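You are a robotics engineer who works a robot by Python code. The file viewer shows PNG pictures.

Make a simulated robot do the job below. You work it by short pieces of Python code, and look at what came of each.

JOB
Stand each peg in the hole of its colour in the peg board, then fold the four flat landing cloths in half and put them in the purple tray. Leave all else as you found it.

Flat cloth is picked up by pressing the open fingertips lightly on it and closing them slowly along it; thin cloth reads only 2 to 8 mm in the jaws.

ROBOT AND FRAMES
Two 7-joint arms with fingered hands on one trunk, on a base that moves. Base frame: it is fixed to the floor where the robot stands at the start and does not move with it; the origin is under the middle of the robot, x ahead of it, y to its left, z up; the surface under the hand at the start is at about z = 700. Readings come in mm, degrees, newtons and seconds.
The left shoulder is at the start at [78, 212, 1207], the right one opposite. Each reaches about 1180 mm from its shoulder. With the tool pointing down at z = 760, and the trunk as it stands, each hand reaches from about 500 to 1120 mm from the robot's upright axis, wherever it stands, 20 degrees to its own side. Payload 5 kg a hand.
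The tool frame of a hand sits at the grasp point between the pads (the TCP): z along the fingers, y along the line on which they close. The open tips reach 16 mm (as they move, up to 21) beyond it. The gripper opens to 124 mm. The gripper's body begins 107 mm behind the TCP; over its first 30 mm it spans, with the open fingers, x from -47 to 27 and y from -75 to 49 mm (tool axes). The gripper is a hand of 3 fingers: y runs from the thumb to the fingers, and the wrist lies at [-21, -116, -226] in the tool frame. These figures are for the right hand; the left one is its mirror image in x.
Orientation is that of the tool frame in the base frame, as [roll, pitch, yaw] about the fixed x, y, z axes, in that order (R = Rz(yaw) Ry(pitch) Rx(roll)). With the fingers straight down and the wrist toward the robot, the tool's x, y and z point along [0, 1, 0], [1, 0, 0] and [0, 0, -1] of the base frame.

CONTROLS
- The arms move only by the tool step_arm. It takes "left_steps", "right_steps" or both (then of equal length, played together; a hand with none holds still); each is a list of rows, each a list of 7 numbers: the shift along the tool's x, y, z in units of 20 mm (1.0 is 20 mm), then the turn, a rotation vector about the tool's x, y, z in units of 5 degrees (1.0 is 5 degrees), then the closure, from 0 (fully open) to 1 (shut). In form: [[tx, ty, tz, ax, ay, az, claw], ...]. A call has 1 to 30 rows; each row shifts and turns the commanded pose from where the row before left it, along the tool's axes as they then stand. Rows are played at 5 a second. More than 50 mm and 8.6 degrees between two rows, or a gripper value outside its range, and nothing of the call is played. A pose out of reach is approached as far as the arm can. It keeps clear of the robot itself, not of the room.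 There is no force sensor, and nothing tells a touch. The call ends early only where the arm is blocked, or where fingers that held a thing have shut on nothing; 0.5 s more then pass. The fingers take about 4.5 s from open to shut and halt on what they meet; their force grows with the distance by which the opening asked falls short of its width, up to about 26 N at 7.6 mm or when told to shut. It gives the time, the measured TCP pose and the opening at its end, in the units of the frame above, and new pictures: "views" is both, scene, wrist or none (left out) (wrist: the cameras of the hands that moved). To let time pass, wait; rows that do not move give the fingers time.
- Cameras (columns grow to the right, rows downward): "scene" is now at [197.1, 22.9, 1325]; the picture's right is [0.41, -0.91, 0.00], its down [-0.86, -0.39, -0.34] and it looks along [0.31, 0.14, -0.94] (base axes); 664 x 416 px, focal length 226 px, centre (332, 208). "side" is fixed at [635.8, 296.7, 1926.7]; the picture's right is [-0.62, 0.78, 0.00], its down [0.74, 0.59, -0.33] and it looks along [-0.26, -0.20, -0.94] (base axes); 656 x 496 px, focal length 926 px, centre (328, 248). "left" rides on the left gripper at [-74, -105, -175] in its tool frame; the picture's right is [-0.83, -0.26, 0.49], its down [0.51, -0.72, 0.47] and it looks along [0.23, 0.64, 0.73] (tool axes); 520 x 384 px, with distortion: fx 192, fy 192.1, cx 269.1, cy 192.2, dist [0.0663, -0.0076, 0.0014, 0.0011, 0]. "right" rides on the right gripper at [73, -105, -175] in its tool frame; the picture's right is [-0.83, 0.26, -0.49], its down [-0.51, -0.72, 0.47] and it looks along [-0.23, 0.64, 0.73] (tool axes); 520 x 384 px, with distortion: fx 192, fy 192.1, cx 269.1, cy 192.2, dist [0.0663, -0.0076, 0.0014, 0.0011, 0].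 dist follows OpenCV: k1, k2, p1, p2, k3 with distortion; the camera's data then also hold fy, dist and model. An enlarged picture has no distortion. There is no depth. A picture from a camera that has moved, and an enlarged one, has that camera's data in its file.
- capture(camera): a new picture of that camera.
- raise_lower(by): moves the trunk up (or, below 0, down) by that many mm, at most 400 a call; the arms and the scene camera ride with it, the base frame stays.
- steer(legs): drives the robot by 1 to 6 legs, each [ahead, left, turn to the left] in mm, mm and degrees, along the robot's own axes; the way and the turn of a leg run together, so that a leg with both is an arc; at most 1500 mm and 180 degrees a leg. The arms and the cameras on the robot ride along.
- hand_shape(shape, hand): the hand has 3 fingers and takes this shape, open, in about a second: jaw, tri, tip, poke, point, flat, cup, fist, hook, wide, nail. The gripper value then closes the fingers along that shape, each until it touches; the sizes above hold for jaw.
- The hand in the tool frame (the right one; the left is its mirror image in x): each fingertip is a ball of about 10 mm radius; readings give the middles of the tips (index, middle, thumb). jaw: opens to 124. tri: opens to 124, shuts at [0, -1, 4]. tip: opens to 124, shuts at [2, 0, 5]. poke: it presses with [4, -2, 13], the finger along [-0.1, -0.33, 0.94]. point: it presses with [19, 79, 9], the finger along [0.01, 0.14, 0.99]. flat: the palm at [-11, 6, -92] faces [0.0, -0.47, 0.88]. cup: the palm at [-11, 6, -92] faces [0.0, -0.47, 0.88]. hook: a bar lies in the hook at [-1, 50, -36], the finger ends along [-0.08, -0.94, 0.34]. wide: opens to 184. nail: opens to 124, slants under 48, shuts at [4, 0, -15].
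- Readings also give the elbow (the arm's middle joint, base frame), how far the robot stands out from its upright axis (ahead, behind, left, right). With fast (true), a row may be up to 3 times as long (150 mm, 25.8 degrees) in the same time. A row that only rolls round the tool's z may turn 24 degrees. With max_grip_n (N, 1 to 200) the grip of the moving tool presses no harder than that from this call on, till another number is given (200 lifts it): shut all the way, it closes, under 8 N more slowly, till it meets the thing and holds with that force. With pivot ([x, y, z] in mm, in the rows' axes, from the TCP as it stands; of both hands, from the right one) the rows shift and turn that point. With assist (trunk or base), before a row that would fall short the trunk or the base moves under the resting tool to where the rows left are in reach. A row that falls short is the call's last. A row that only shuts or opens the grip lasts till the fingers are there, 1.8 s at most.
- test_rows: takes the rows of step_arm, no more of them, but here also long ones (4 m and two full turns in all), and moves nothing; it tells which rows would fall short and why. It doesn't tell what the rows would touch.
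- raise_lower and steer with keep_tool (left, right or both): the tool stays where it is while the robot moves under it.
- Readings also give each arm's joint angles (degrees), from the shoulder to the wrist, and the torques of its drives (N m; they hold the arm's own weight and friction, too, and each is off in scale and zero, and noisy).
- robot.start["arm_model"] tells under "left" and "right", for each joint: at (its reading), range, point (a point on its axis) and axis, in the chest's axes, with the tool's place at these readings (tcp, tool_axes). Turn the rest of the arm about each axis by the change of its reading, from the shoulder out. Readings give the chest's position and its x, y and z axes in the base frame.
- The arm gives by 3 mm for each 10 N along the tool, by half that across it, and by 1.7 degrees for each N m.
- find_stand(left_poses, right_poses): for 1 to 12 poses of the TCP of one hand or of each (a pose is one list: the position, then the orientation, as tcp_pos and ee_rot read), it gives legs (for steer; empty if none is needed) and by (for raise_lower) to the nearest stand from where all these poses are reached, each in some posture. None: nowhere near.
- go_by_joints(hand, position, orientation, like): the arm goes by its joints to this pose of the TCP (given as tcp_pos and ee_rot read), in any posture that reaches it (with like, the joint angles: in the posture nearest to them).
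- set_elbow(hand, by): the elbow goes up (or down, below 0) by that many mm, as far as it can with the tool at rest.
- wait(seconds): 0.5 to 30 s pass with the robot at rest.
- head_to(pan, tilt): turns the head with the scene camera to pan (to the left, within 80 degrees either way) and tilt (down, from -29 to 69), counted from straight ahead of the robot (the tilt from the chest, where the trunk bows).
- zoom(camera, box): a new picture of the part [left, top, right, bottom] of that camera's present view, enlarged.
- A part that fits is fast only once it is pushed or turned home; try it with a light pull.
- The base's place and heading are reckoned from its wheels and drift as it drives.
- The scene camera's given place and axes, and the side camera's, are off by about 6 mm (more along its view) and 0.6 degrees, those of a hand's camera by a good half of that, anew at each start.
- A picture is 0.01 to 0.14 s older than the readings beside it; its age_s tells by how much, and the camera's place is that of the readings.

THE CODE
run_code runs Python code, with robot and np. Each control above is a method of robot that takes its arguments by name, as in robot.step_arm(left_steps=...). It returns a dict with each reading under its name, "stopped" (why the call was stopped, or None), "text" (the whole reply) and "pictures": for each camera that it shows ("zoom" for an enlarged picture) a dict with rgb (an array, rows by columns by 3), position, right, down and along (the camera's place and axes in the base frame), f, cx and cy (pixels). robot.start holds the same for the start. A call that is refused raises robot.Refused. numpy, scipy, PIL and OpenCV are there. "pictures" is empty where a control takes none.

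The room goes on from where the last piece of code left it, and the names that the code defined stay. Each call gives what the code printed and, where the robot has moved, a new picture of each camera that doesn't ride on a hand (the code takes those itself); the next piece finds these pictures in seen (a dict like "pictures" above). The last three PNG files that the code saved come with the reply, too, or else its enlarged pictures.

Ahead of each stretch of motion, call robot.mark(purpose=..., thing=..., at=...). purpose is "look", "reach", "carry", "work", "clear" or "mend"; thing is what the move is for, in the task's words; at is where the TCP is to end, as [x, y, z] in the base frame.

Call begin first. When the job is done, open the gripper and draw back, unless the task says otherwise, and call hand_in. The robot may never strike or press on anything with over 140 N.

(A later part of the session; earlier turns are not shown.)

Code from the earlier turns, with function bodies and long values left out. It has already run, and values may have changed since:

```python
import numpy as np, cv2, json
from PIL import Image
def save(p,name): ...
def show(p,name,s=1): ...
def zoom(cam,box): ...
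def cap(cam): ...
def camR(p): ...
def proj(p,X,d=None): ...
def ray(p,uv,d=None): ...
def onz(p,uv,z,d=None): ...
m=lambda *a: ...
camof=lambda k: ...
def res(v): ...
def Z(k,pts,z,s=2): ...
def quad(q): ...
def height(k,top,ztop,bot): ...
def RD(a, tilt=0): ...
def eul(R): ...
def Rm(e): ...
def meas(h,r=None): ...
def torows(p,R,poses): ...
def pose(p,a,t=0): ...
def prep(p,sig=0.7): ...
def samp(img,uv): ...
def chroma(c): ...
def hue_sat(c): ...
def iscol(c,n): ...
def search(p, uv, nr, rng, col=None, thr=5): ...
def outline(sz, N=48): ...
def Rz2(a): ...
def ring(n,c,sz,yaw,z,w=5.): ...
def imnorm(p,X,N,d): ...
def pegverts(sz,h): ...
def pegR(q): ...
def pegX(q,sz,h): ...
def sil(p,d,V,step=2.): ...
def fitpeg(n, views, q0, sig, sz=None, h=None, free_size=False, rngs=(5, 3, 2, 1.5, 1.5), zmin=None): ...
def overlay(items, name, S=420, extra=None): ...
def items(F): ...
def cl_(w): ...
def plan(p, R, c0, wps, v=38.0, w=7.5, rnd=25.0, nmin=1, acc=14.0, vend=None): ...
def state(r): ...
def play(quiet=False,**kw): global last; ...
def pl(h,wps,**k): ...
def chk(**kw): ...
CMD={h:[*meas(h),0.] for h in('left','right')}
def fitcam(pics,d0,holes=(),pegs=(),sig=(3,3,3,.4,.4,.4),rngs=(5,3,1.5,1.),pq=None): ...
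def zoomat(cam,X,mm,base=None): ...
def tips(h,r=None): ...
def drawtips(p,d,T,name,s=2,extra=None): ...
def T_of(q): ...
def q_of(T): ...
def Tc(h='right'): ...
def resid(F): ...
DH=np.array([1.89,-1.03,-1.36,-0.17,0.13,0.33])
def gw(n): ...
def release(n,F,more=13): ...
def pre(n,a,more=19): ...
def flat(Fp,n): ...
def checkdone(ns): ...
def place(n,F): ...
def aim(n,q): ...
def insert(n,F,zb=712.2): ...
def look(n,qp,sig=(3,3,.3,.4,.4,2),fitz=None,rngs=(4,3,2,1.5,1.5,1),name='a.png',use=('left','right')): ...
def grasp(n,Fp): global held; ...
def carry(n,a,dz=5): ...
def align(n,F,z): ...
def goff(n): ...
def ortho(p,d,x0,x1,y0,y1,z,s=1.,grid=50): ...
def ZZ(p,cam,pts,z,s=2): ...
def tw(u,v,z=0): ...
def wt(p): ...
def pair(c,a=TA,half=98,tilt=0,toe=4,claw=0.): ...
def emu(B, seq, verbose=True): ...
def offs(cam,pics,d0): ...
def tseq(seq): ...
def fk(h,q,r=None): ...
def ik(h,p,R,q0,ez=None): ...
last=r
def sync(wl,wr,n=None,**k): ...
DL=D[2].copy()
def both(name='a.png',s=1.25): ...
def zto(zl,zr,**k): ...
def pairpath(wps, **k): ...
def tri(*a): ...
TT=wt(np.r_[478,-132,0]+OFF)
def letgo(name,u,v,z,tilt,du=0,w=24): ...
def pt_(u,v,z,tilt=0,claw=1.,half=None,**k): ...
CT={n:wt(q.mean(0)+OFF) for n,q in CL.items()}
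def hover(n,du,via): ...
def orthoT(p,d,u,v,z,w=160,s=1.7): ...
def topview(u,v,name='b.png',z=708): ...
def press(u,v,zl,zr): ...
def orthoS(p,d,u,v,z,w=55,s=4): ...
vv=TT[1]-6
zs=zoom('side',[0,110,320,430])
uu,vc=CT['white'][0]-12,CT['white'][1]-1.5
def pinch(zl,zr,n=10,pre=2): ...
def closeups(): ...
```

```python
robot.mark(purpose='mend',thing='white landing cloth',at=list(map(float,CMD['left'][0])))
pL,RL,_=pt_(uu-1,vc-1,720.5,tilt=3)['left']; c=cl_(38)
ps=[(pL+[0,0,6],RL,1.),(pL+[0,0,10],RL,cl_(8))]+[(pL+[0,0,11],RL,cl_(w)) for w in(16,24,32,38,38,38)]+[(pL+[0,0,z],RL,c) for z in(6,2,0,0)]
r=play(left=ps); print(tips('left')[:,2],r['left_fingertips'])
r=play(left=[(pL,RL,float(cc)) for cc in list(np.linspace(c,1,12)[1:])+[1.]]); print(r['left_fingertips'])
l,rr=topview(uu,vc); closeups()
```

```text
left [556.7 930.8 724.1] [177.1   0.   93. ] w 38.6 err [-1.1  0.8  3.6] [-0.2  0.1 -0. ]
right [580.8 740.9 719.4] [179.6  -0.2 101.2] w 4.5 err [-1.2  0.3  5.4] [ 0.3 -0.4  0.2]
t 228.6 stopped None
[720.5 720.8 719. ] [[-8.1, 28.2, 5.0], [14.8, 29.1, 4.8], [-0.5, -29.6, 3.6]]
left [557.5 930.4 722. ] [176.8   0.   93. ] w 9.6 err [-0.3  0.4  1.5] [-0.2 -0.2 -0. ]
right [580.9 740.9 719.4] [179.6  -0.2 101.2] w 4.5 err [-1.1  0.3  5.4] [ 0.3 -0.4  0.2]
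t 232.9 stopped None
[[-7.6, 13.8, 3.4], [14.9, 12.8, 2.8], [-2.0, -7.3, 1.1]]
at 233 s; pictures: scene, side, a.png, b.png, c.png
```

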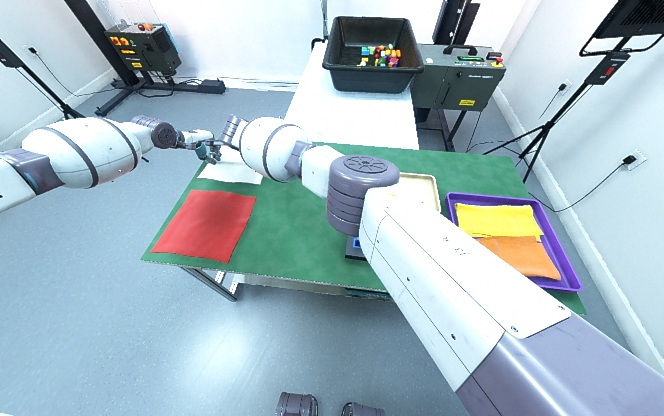

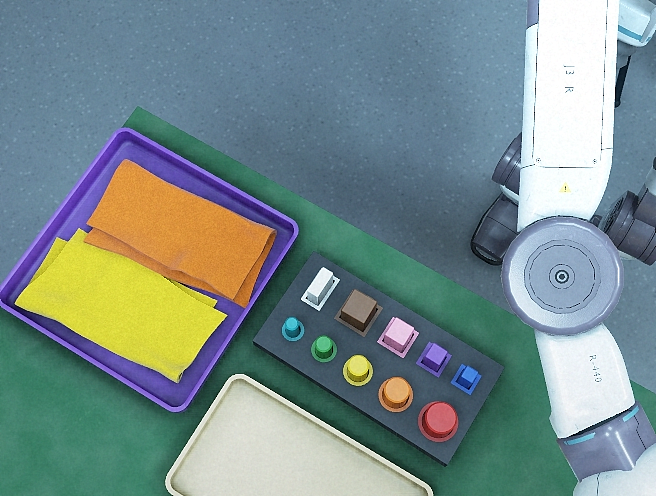

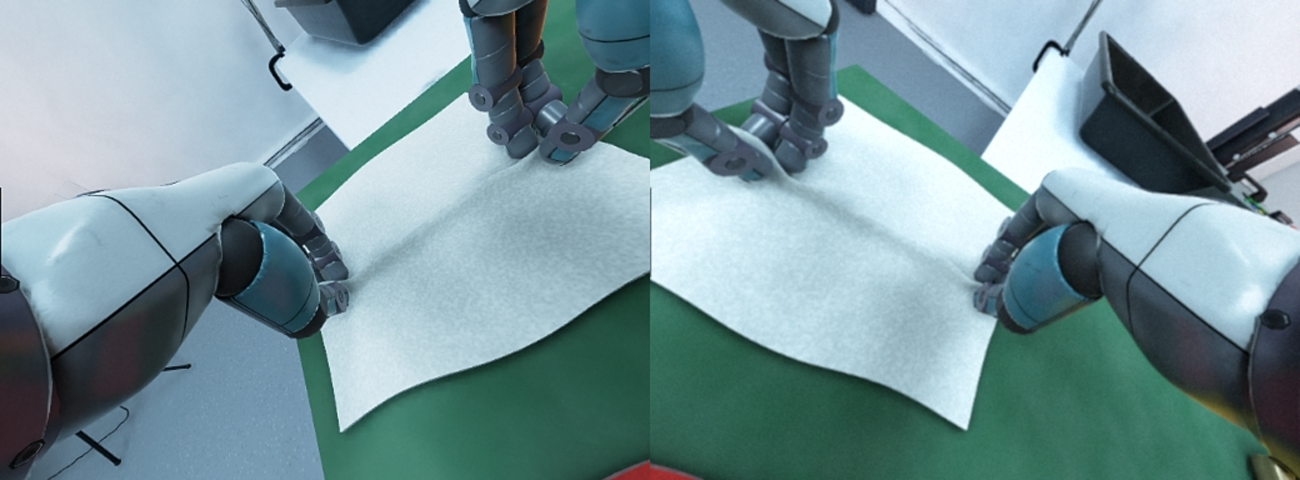

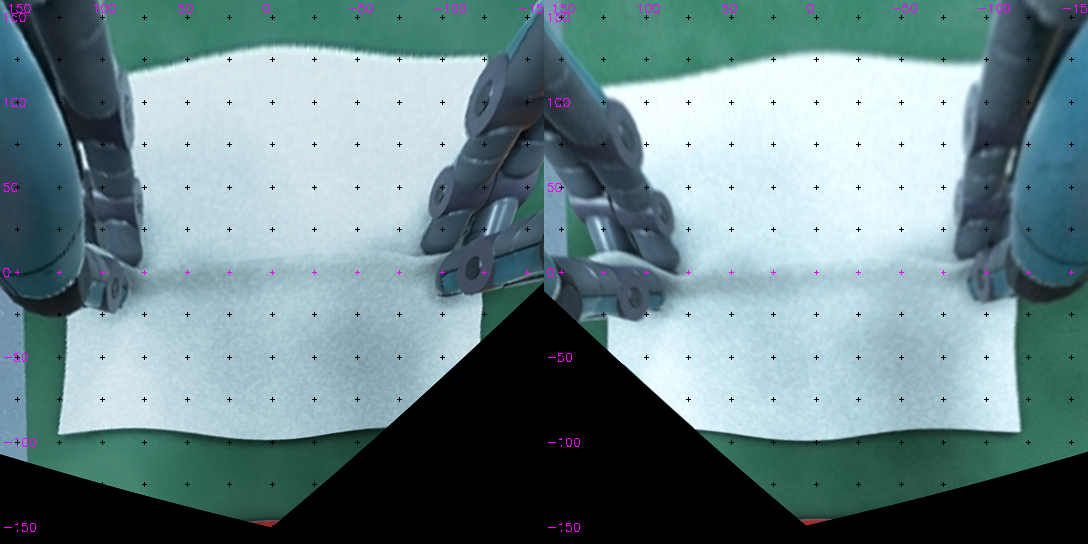

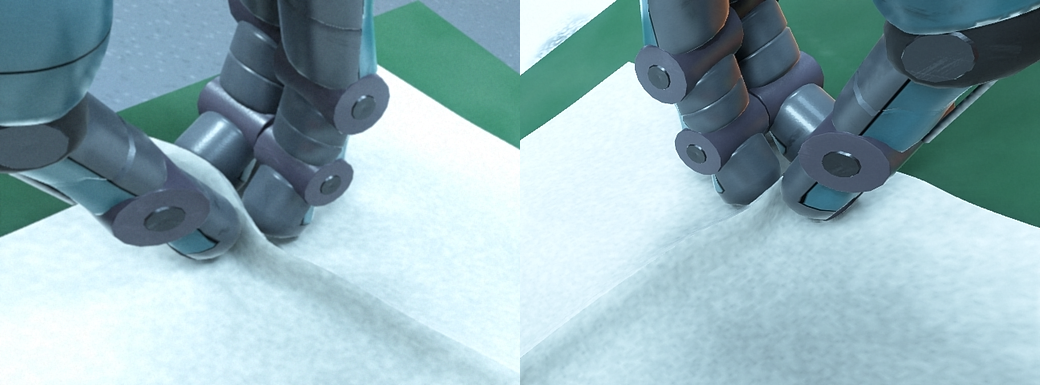

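```python
up=pt_(uu-15,vc-10,880)
robot.mark(purpose='work',thing='white landing cloth',at=list(map(float,up['right'][0])))
ps=pairpath([pt_(uu,vc,790),up],v=16,acc=4,vend=6); assert chk(**ps)
r=play(**ps)
l,rr=both()
sc=zoomat('scene',tw(uu-15,vc-10,810),170); show(sc,'c.png',2); print(r['left_fingertips'],r['right_fingertips'])
```

```text
test ['every row is in reach']
left [544.5 920.8 878.8] [179.9   0.1  92.9] w 4.8 err [-0.5  1.4 -1.2] [-0.1 -0.1 -0.1]
right [566.7 728.6 882.6] [179.7   0.  101.1] w 4.4 err [-1.7 -0.2  2.6] [ 0.1 -0.3  0.1]
t 236.8 stopped None
[[-9.9, 13.0, 5.0], [16.0, 11.3, 3.9], [-2.9, -7.0, 2.2]] [[8.0, 13.5, 5.1], [-14.8, 9.6, 3.7], [2.0, -7.3, 1.7]]
at 239 s; pictures: scene, side, a.png, c.png
```

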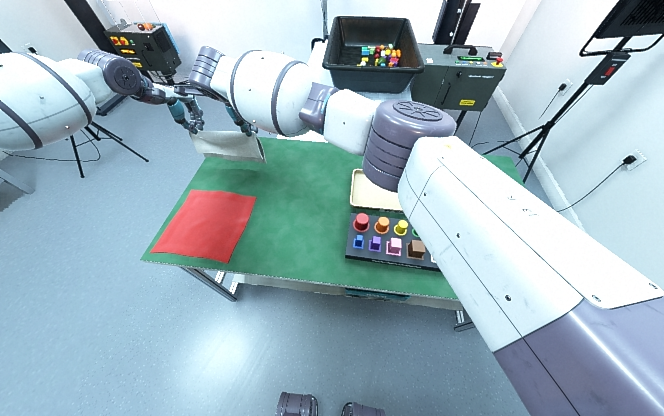

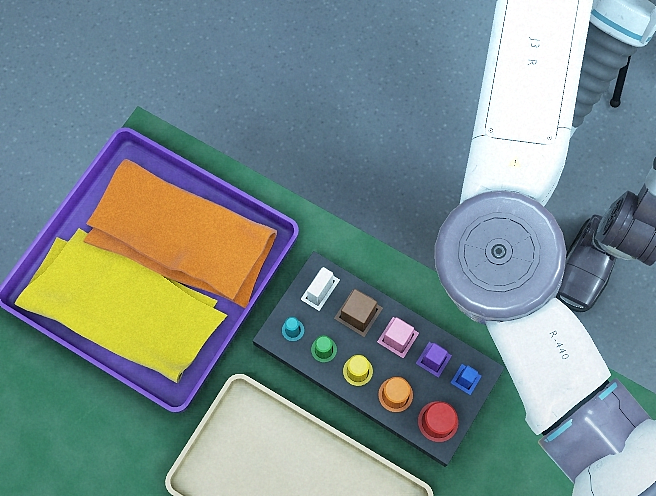

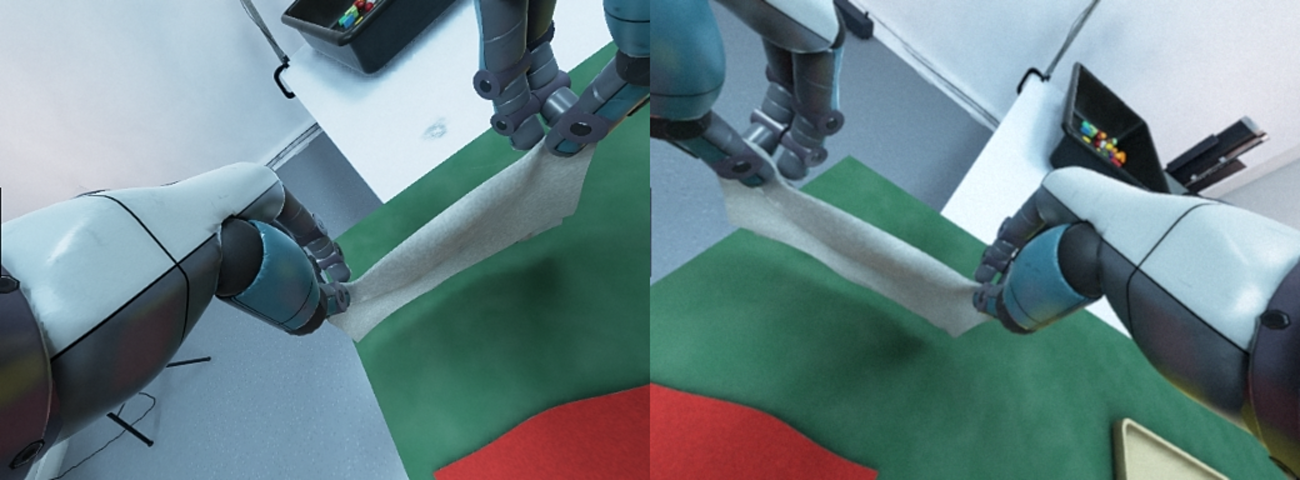

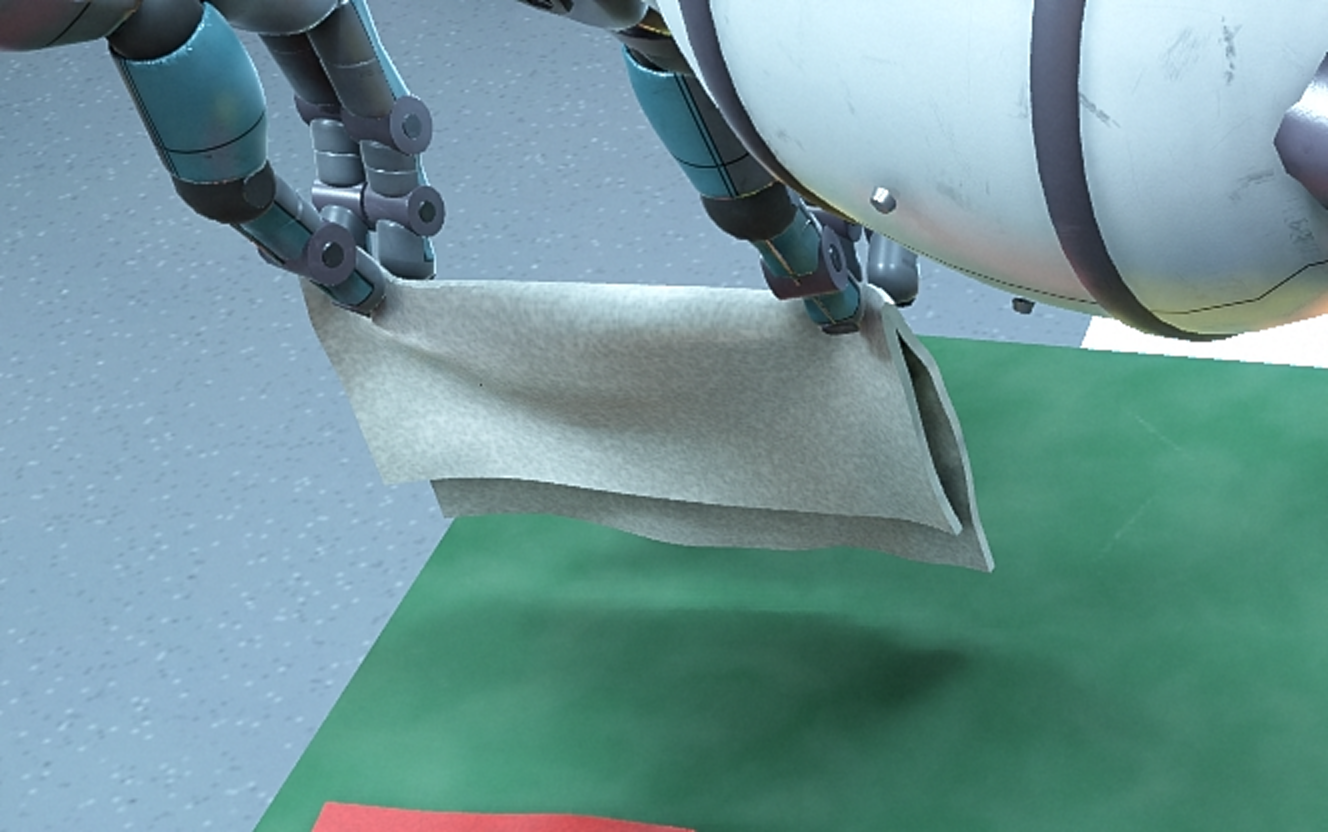

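```python
vv=TT[1]
wps=[pt_(uu-40,vc-70,930),pt_(570,250,938),pt_(450,-130,932,-4),pt_(420,vv,905,-6),pt_(420,vv,878,-8)]
lay=[pt_(430,vv,848,-8),pt_(472,vv,808,-5),pt_(520,vv,775,2),pt_(560,vv,749,10)]
print(tseq(wps+lay))
ps=pairpath(wps,v=40,acc=8,vend=7,rnd=35); print(len(ps['left'])); assert chk(**ps)
robot.mark(purpose='carry',thing='white landing cloth',at=list(map(float,lay[-1]['right'][0])))
r=play(**ps); l,rr=both()
print(r['left_joint angles'],r['right_joint angles'])
sdz=zoom('side',[0,110,320,430]); show(sdz,'b.png',1.5)
```

```text
every row is in reach
30
test ['every row is in reach']
left [427.3 -35.9 878.2] [-172.1    0.7   93. ] w 4.7 err [-0.4  1.   0.2] [-0.1 -0.1 -0. ]
right [ 449.9 -228.8  877.9] [-172.3   -0.8  101. ] w 4.0 err [-1.2 -1.3 -0.1] [ 0.3 -0.2  0. ]
t 245.0 stopped None
[106.8, -9.2, -89.2, 88.8, 48.3, -93.3, 92.1] [99.1, 93.8, -81.9, 110.7, 79.0, -49.4, 17.3]
at 246 s; pictures: scene, side, a.png, b.png
```

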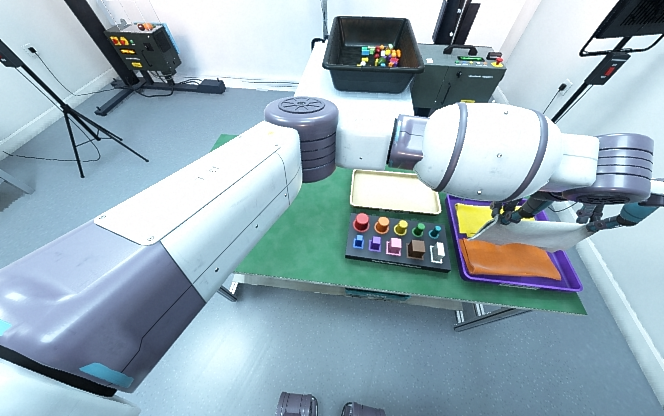

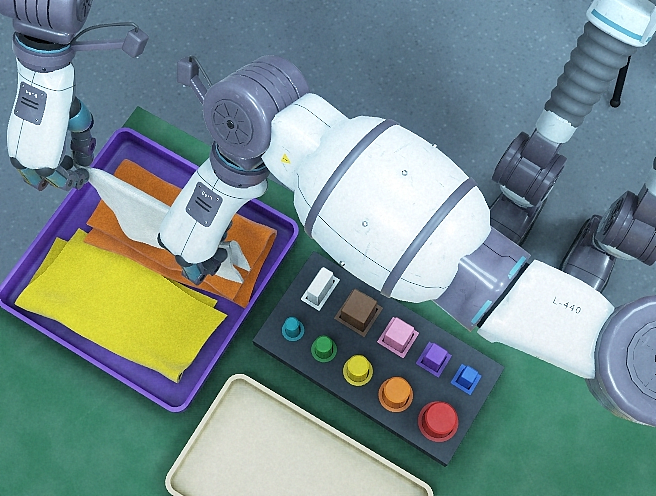

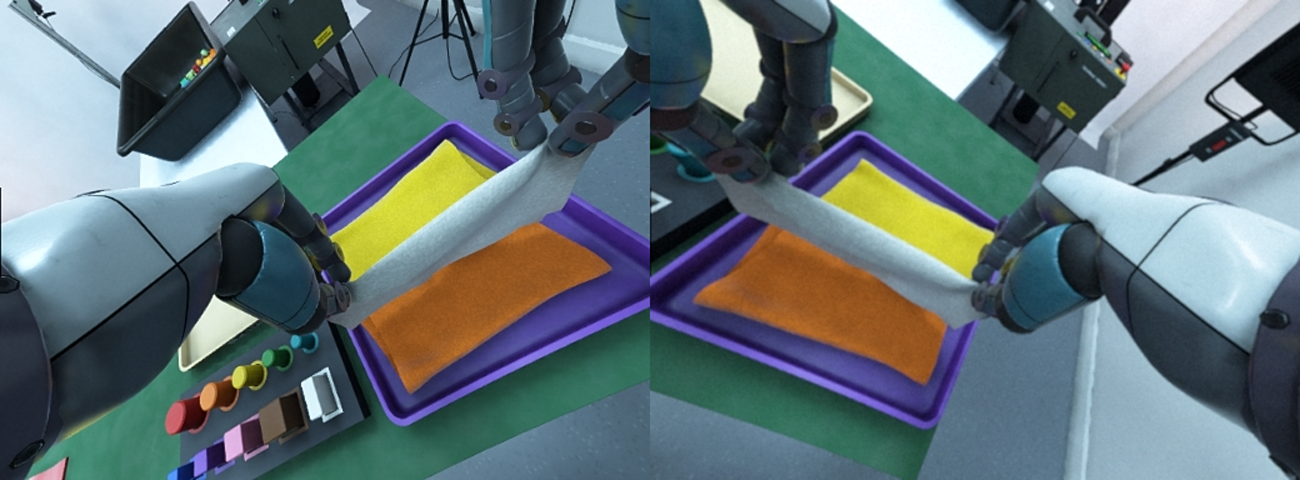

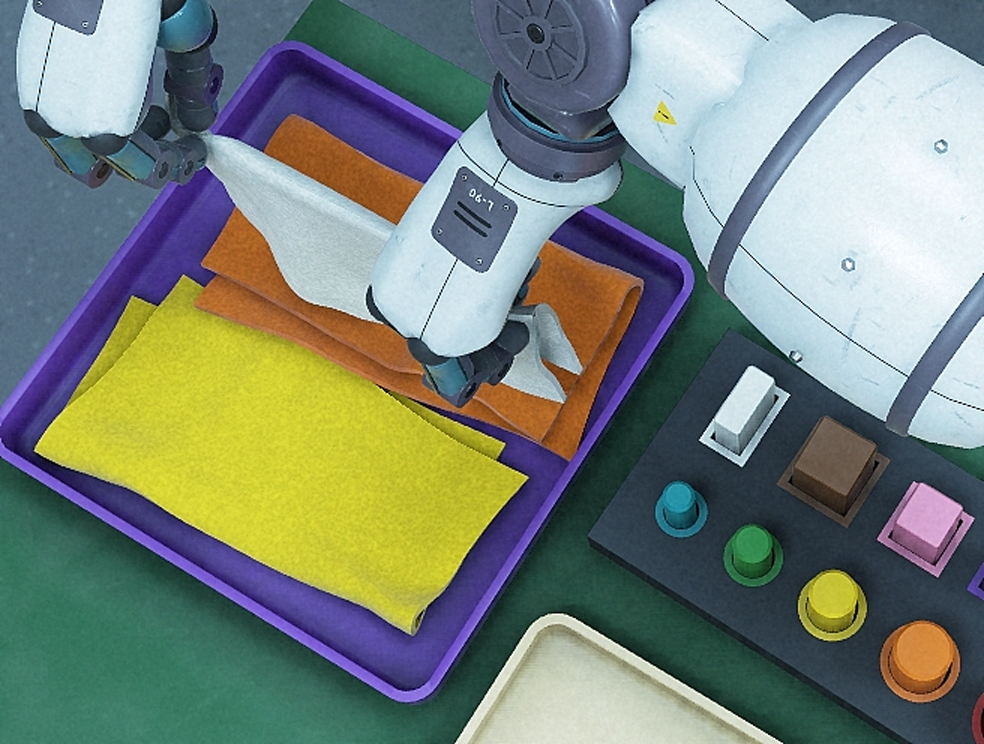

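```python
lay=[pt_(412,vv,848,-10),pt_(435,vv,820,-10),pt_(478,vv,793,-5),pt_(522,vv,769,2),pt_(561,vv,749,10)]
ps=pairpath(lay,v=16,acc=5,vend=5,rnd=15); assert chk(**ps)
r=play(**ps)
l,rr=both(); zs=zoom('side',[0,190,290,430]); show(zs,'b.png',1.5)
```

```text
test ['every row is in reach']
left [567.6 -18.6 749.8] [169.9  -0.7  93.1] w 4.5 err [-0.   1.1  0.8] [ 0.  -0.1  0. ]
right [ 589.9 -210.3  749.9] [170.1   0.4 101.1] w 3.9 err [-1.1 -0.   0.9] [0.3 0.1 0.2]
t 249.7 stopped None
at 250 s; pictures: scene, side, a.png, b.png
```

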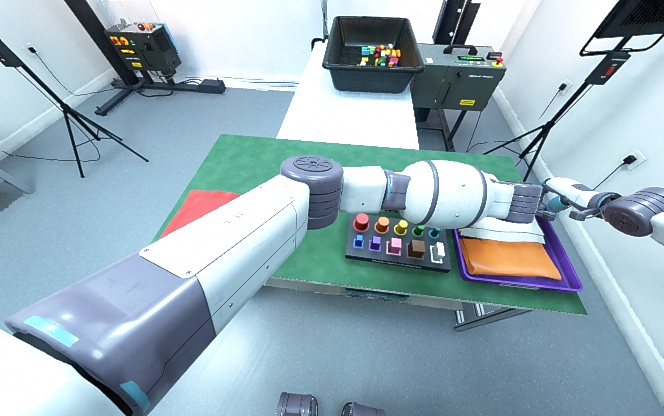

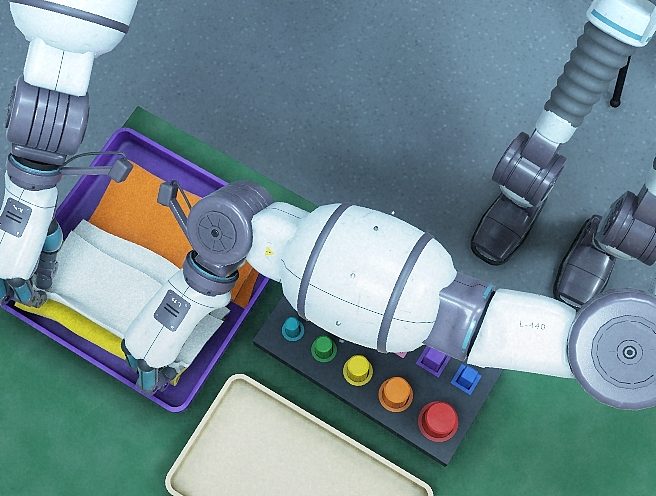

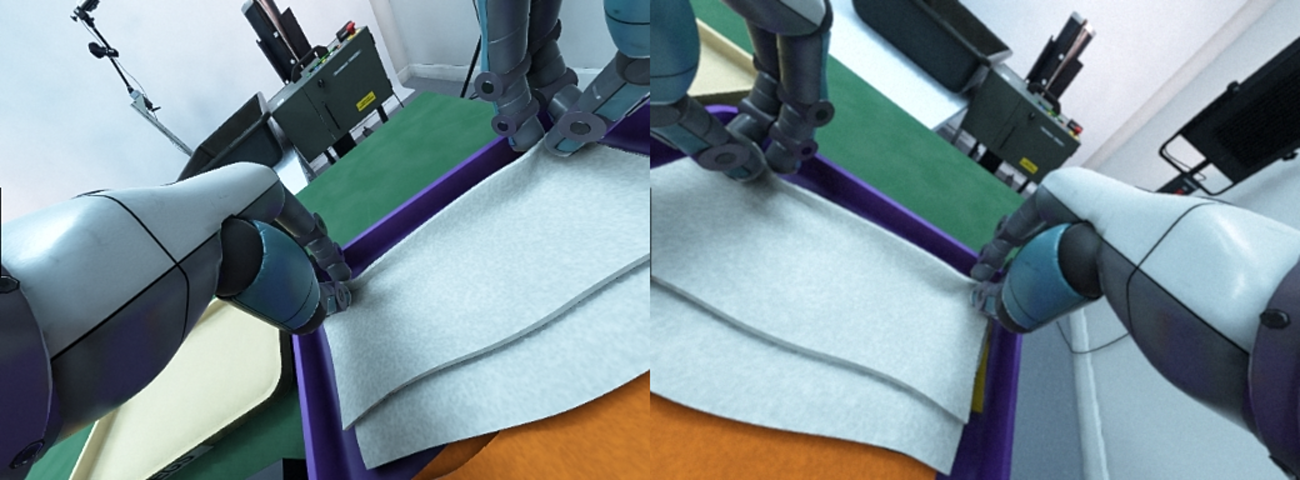

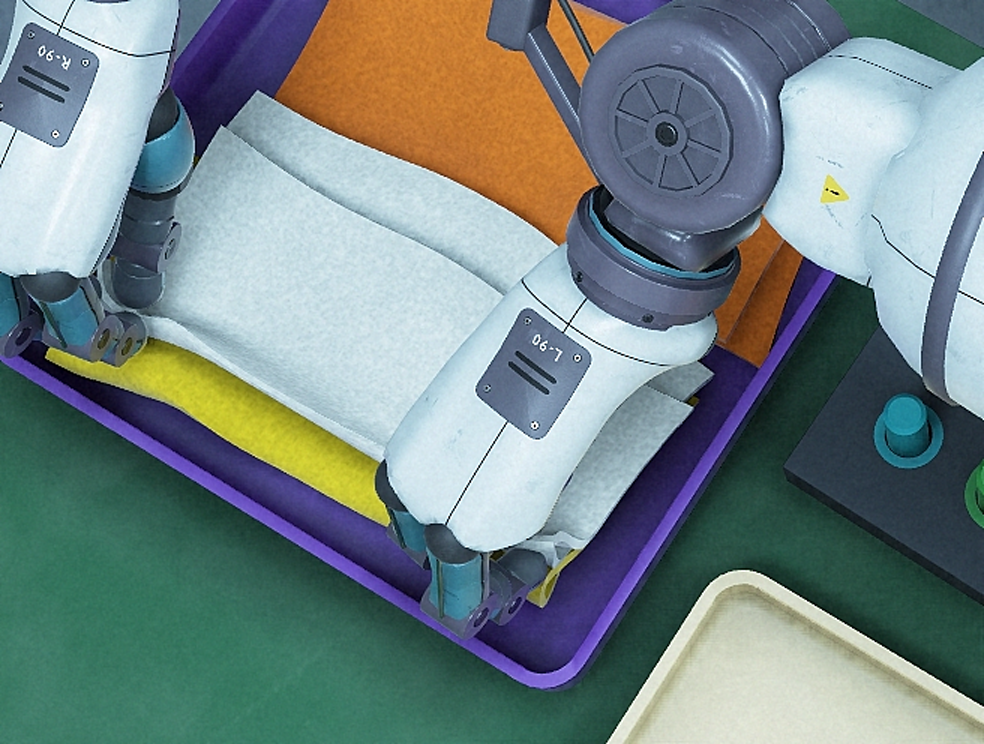

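```python
r=letgo('white',561,vv,749,10,du=-1,w=22)
zs=zoom('side',[0,110,320,430]); show(zs,'c.png',1.5)
W0=40
l,rr=hover('red',11,[(520,150,840),(420,600,835)])
```

```text
left [560.   -8.7 834.5] [179.7   0.4  93. ] w 34.6 err [-0.5  1.8  0.5] [-0.4 -0.3  0. ]
right [ 583.5 -201.7  834.6] [-180.    -0.2  101.1] w 33.5 err [-0.4 -0.6  0.6] [0.2 0.  0.1]
t 253.7 stopped None
27 every row is in reach
test ['every row is in reach']
left [295.5 893.7 735.1] [179.9   0.1  92.8] w 38.9 err [ 0.6  1.3 -2.9] [-0.1 -0.1 -0.2]
right [317.3 700.2 740.1] [179.6  -0.1 100.8] w 38.5 err [-1.  -1.6  2.1] [ 0.2 -0.4 -0.2]
t 259.5 stopped None
[87.0, 91.5, -90.2, 108.5, 56.5, -24.4, 33.5] [89.7, -9.1, -92.6, 87.6, 23.1, -93.0, 92.1]
at 259 s; pictures: scene, side, c.png, a.png, b.png
```

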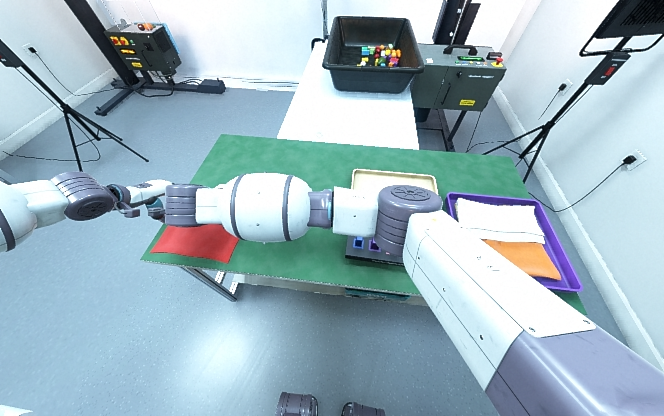

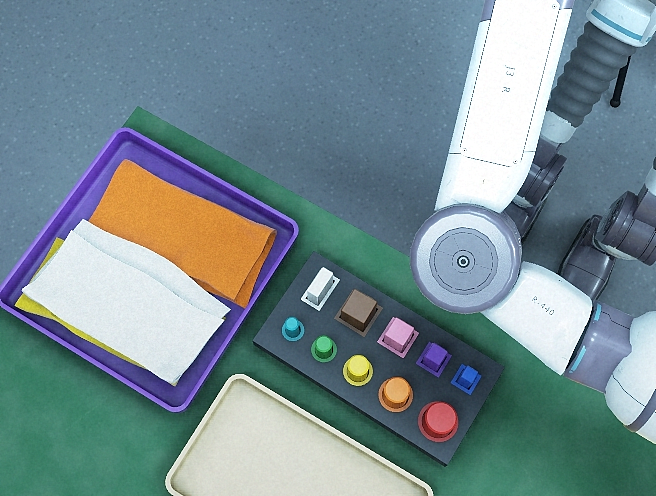

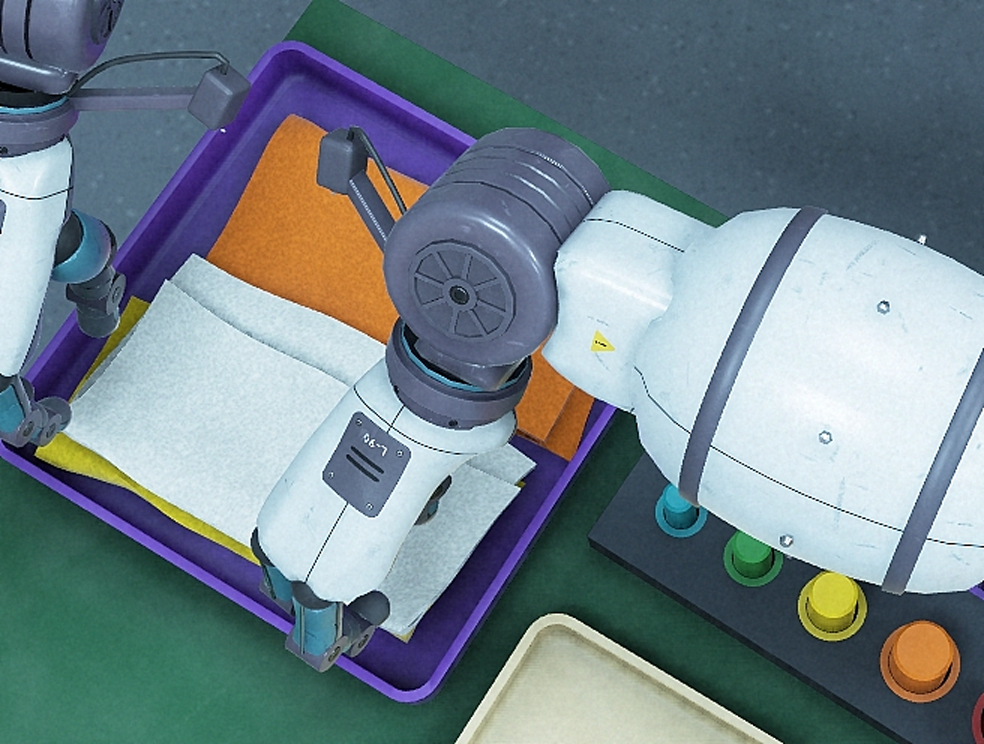

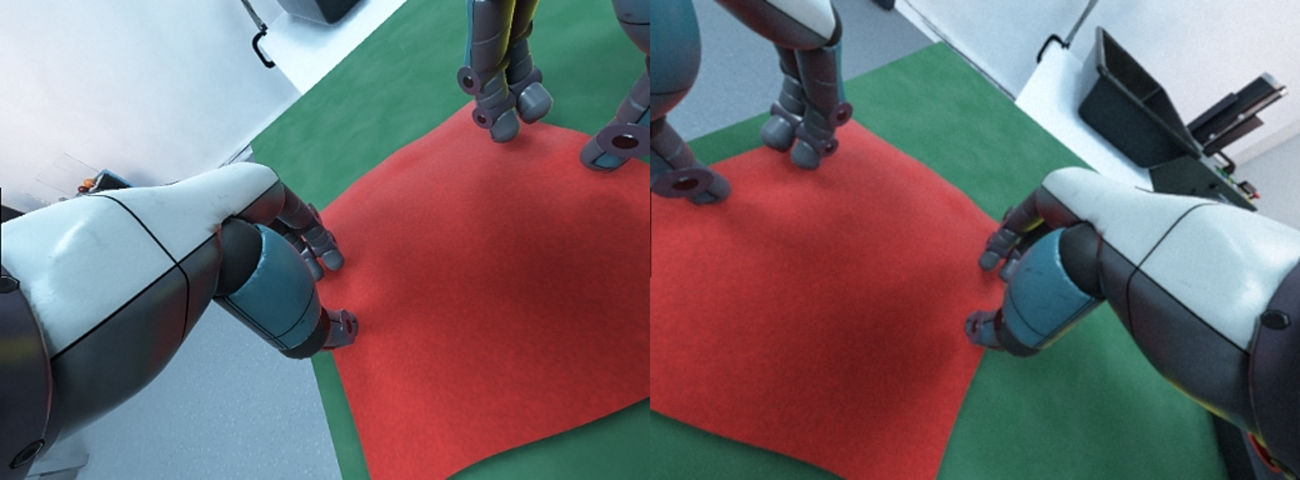

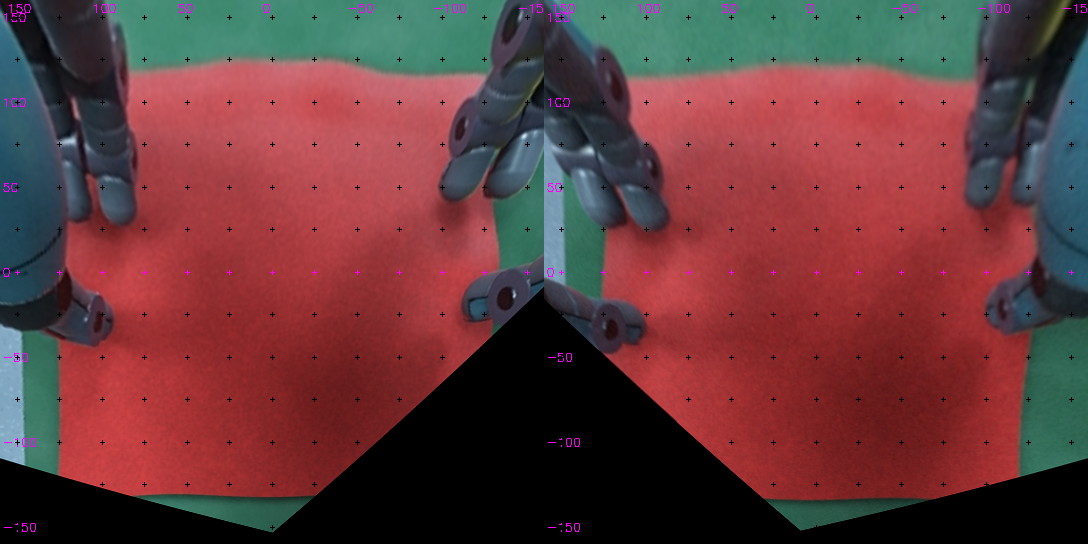

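```python
uu,vc=CT['red'][0]+15,CT['red'][1]-1
robot.mark(purpose='reach',thing='red landing cloth',at=list(map(float,pt_(uu,vc,719)['right'][0])))
wl=pt_(uu,vc,722,tilt=2.5,claw=cl_(W0))['left']; wr=pt_(uu,vc,715.5,tilt=.5,claw=cl_(W0))['right']
t0={h:np.array(last[h+'_joint torques']) for h in CMD}
r=play(**sync([wl],[wr],n=4,vend=3)); print(tips('left')[:,2],tips('right')[:,2]); print('dtorque',[np.array(last[h+'_joint torques'])-t0[h] for h in CMD])
closeups()
```

```text
left [298.6 892.6 722.9] [177.8  -0.3  93.3] w 40.6 err [-0.4  0.7  0.9] [0.1 0.3 0.3]
right [320.5 700.3 720.1] [179.3  -0.2 101. ] w 39.2 err [-1.9 -1.   4.6] [ 0.3 -0.2 -0. ]
t 260.7 stopped None
[719.9 719.2 717.9] [715.4 715.  715.6]
dtorque [array([-2.8, -2.3, -3.3, -0.2,  0. , -0.4, -0.1]), array([-3.2,  3.7, -3.4, -2.2,  0.6, -0.2, -0. ])]
at 261 s; pictures: scene, side, c.png
```

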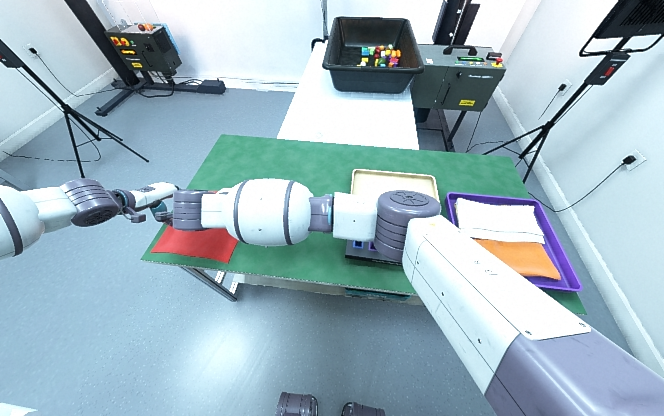

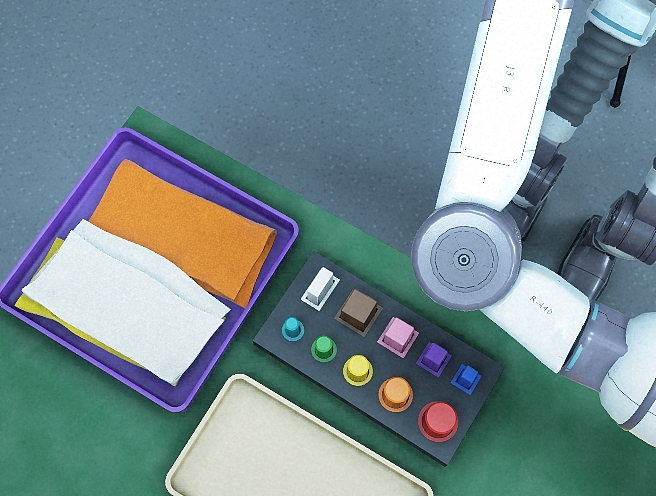

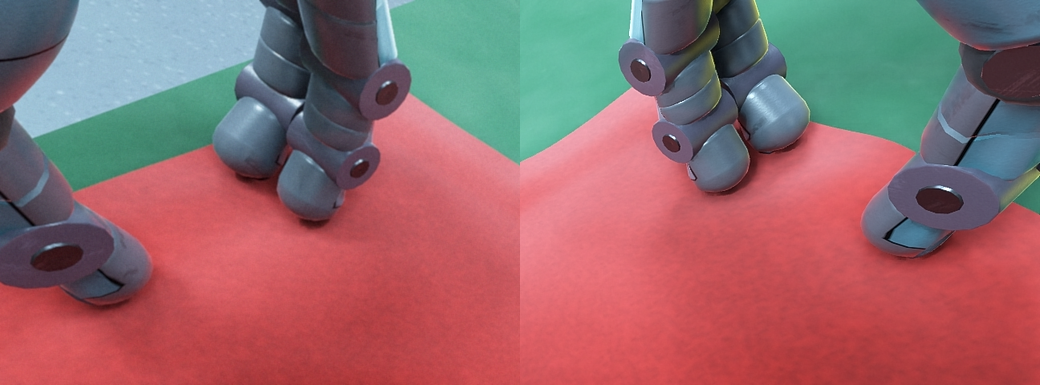

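```python
robot.mark(purpose='work',thing='red landing cloth',at=list(map(float,CMD['right'][0])))
pinch(721.3,715.5,n=11,pre=0)
l,rr=topview(uu,vc); closeups()
```

```text
left [300.  892.8 721.3] [177.2  -0.2  93.1] w 8.9 err [1.  0.9 0. ] [ 0.  -0.3  0.1]
right [320.9 699.6 719.2] [179.2  -0.2 100.9] w 8.8 err [-1.5 -1.7  3.7] [ 0.3 -0.3 -0.1]
t 265.2 stopped None
[[-7.4, 13.2, 4.4], [15.0, 11.3, 2.8], [-0.8, -7.6, 1.3]] [[8.7, 12.9, 3.9], [-15.3, 11.6, 3.1], [1.8, -7.9, 2.1]]
at 265 s; pictures: scene, side, a.png, b.png, c.png
```

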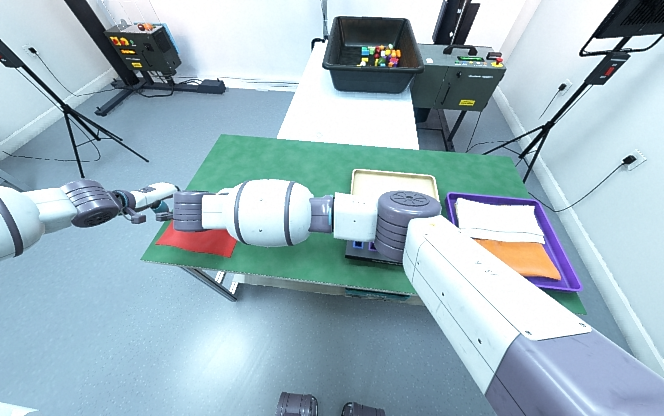

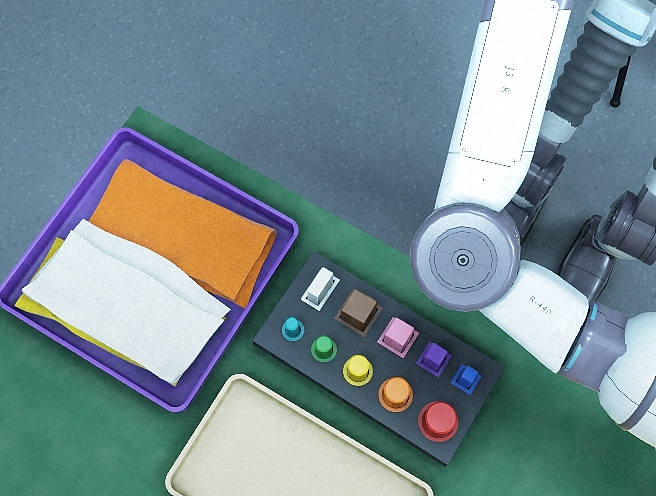

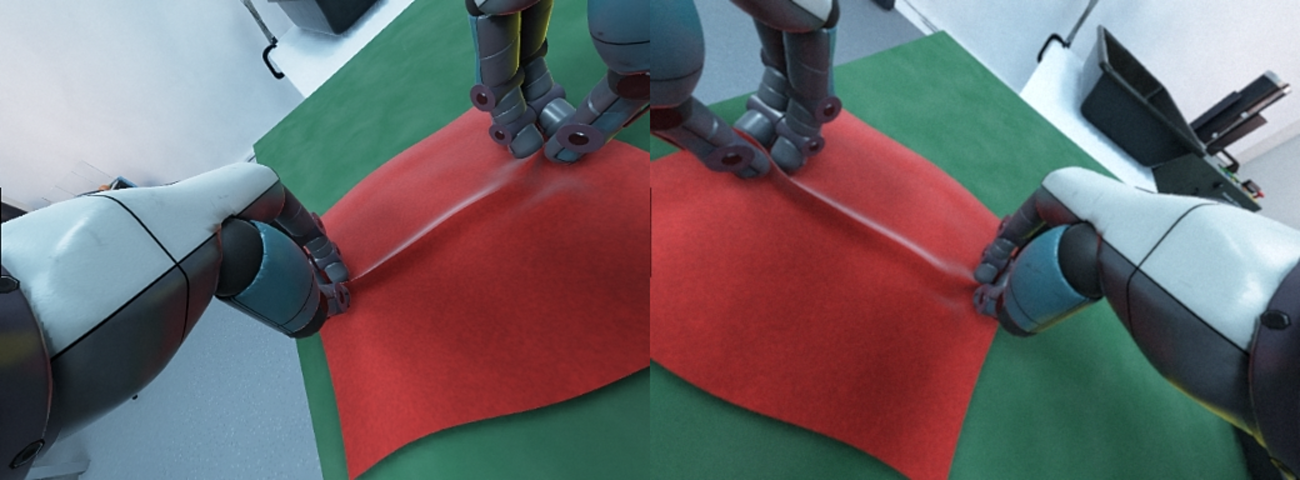

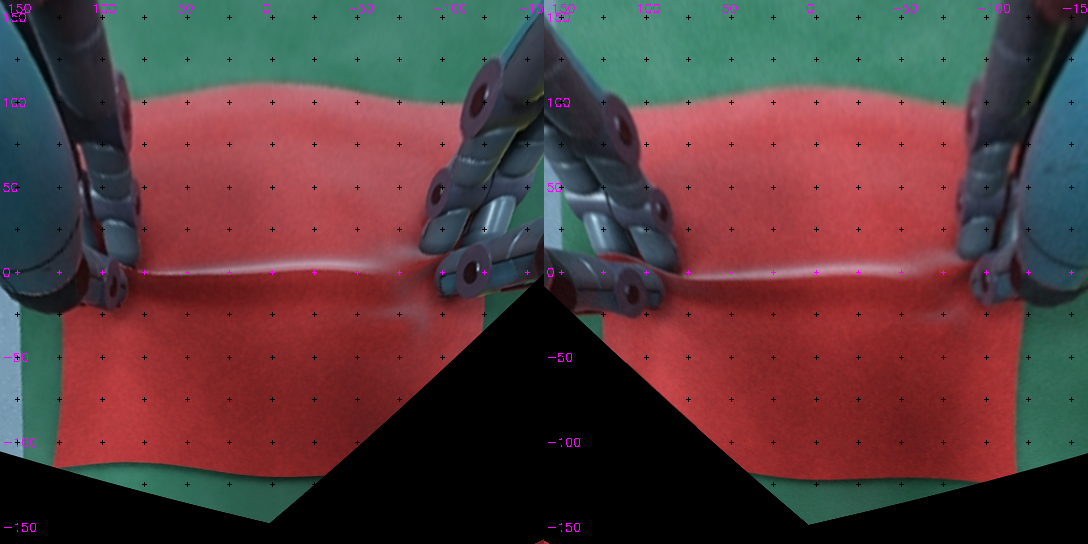

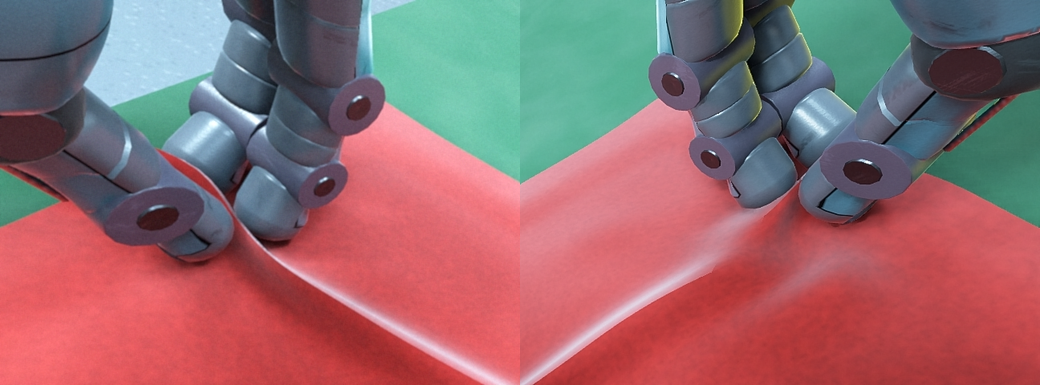

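```python
vv=TT[1]-2
ps=pairpath([pt_(uu,vc,790),pt_(uu+8,vc-8,880)],v=16,acc=4,vend=8); assert chk(**ps)
robot.mark(purpose='work',thing='red landing cloth',at=list(map(float,ps['right'][-1][0])))
r=play(**ps); sc=zoomat('scene',tw(uu+8,vc-8,810),170); show(sc,'c.png',1.5)
l,rr=cap('left'),cap('right')
def redat(p,d,X): 
    c=samp(prep(p),proj(p,X,d)); return iscol(c,'red').mean()
X=np.array([tw(uu+8,vc-8+dv,850) for dv in(-60,-30,0,30,60)]); print('hanging',redat(l,DL,X),redat(rr,DH,X))
assert redat(l,DL,X)>.7 and min(r['left_grip_width'],r['right_grip_width'])>1.5
wps=[pt_(uu+40,vc-70,932),pt_(550,300,940),pt_(520,-120,935,6),pt_(500,vv,910,10),pt_(498,vv,882,12)]
lay=[pt_(498,vv,850,16),pt_(478,vv,820,16),pt_(438,vv,793,10),pt_(395,vv,769,2),pt_(356,vv,750,-8)]
print(tseq(wps+lay))
ps=pairpath(wps,v=40,acc=8,vend=7,rnd=35); print(len(ps['left'])); assert chk(**ps)
robot.mark(purpose='carry',thing='red landing cloth',at=list(map(float,lay[-1]['right'][0])))
r=play(**ps); l,rr=both()
sdz=zoom('side',[0,110,320,430]); show(sdz,'b.png',1.5)
```

```text
test ['every row is in reach']
left [307.5 886.3 877.7] [179.6   0.3  93.1] w 8.1 err [-0.4  1.4 -2.3] [-0.3 -0.4  0.1]
right [329.5 693.1 881.6] [-180.     0.   100.9] w 5.0 err [-1.8 -1.2  1.6] [-0.   0.  -0.1]
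t 268.3 stopped None
hanging 0.8 0.8
every row is in reach
30
test ['every row is in reach']
left [504.1 -28.4 882.8] [167.8  -0.9  92.9] w 7.9 err [-1.2  1.   0.8] [ 0.1 -0.2 -0.2]
right [ 527.4 -221.   881.3] [168.1   0.4 100.9] w 4.8 err [-1.3 -1.1 -0.7] [ 0.4  0.2 -0. ]
t 276.5 stopped None
at 277 s; pictures: scene, side, c.png, a.png, b.png
```

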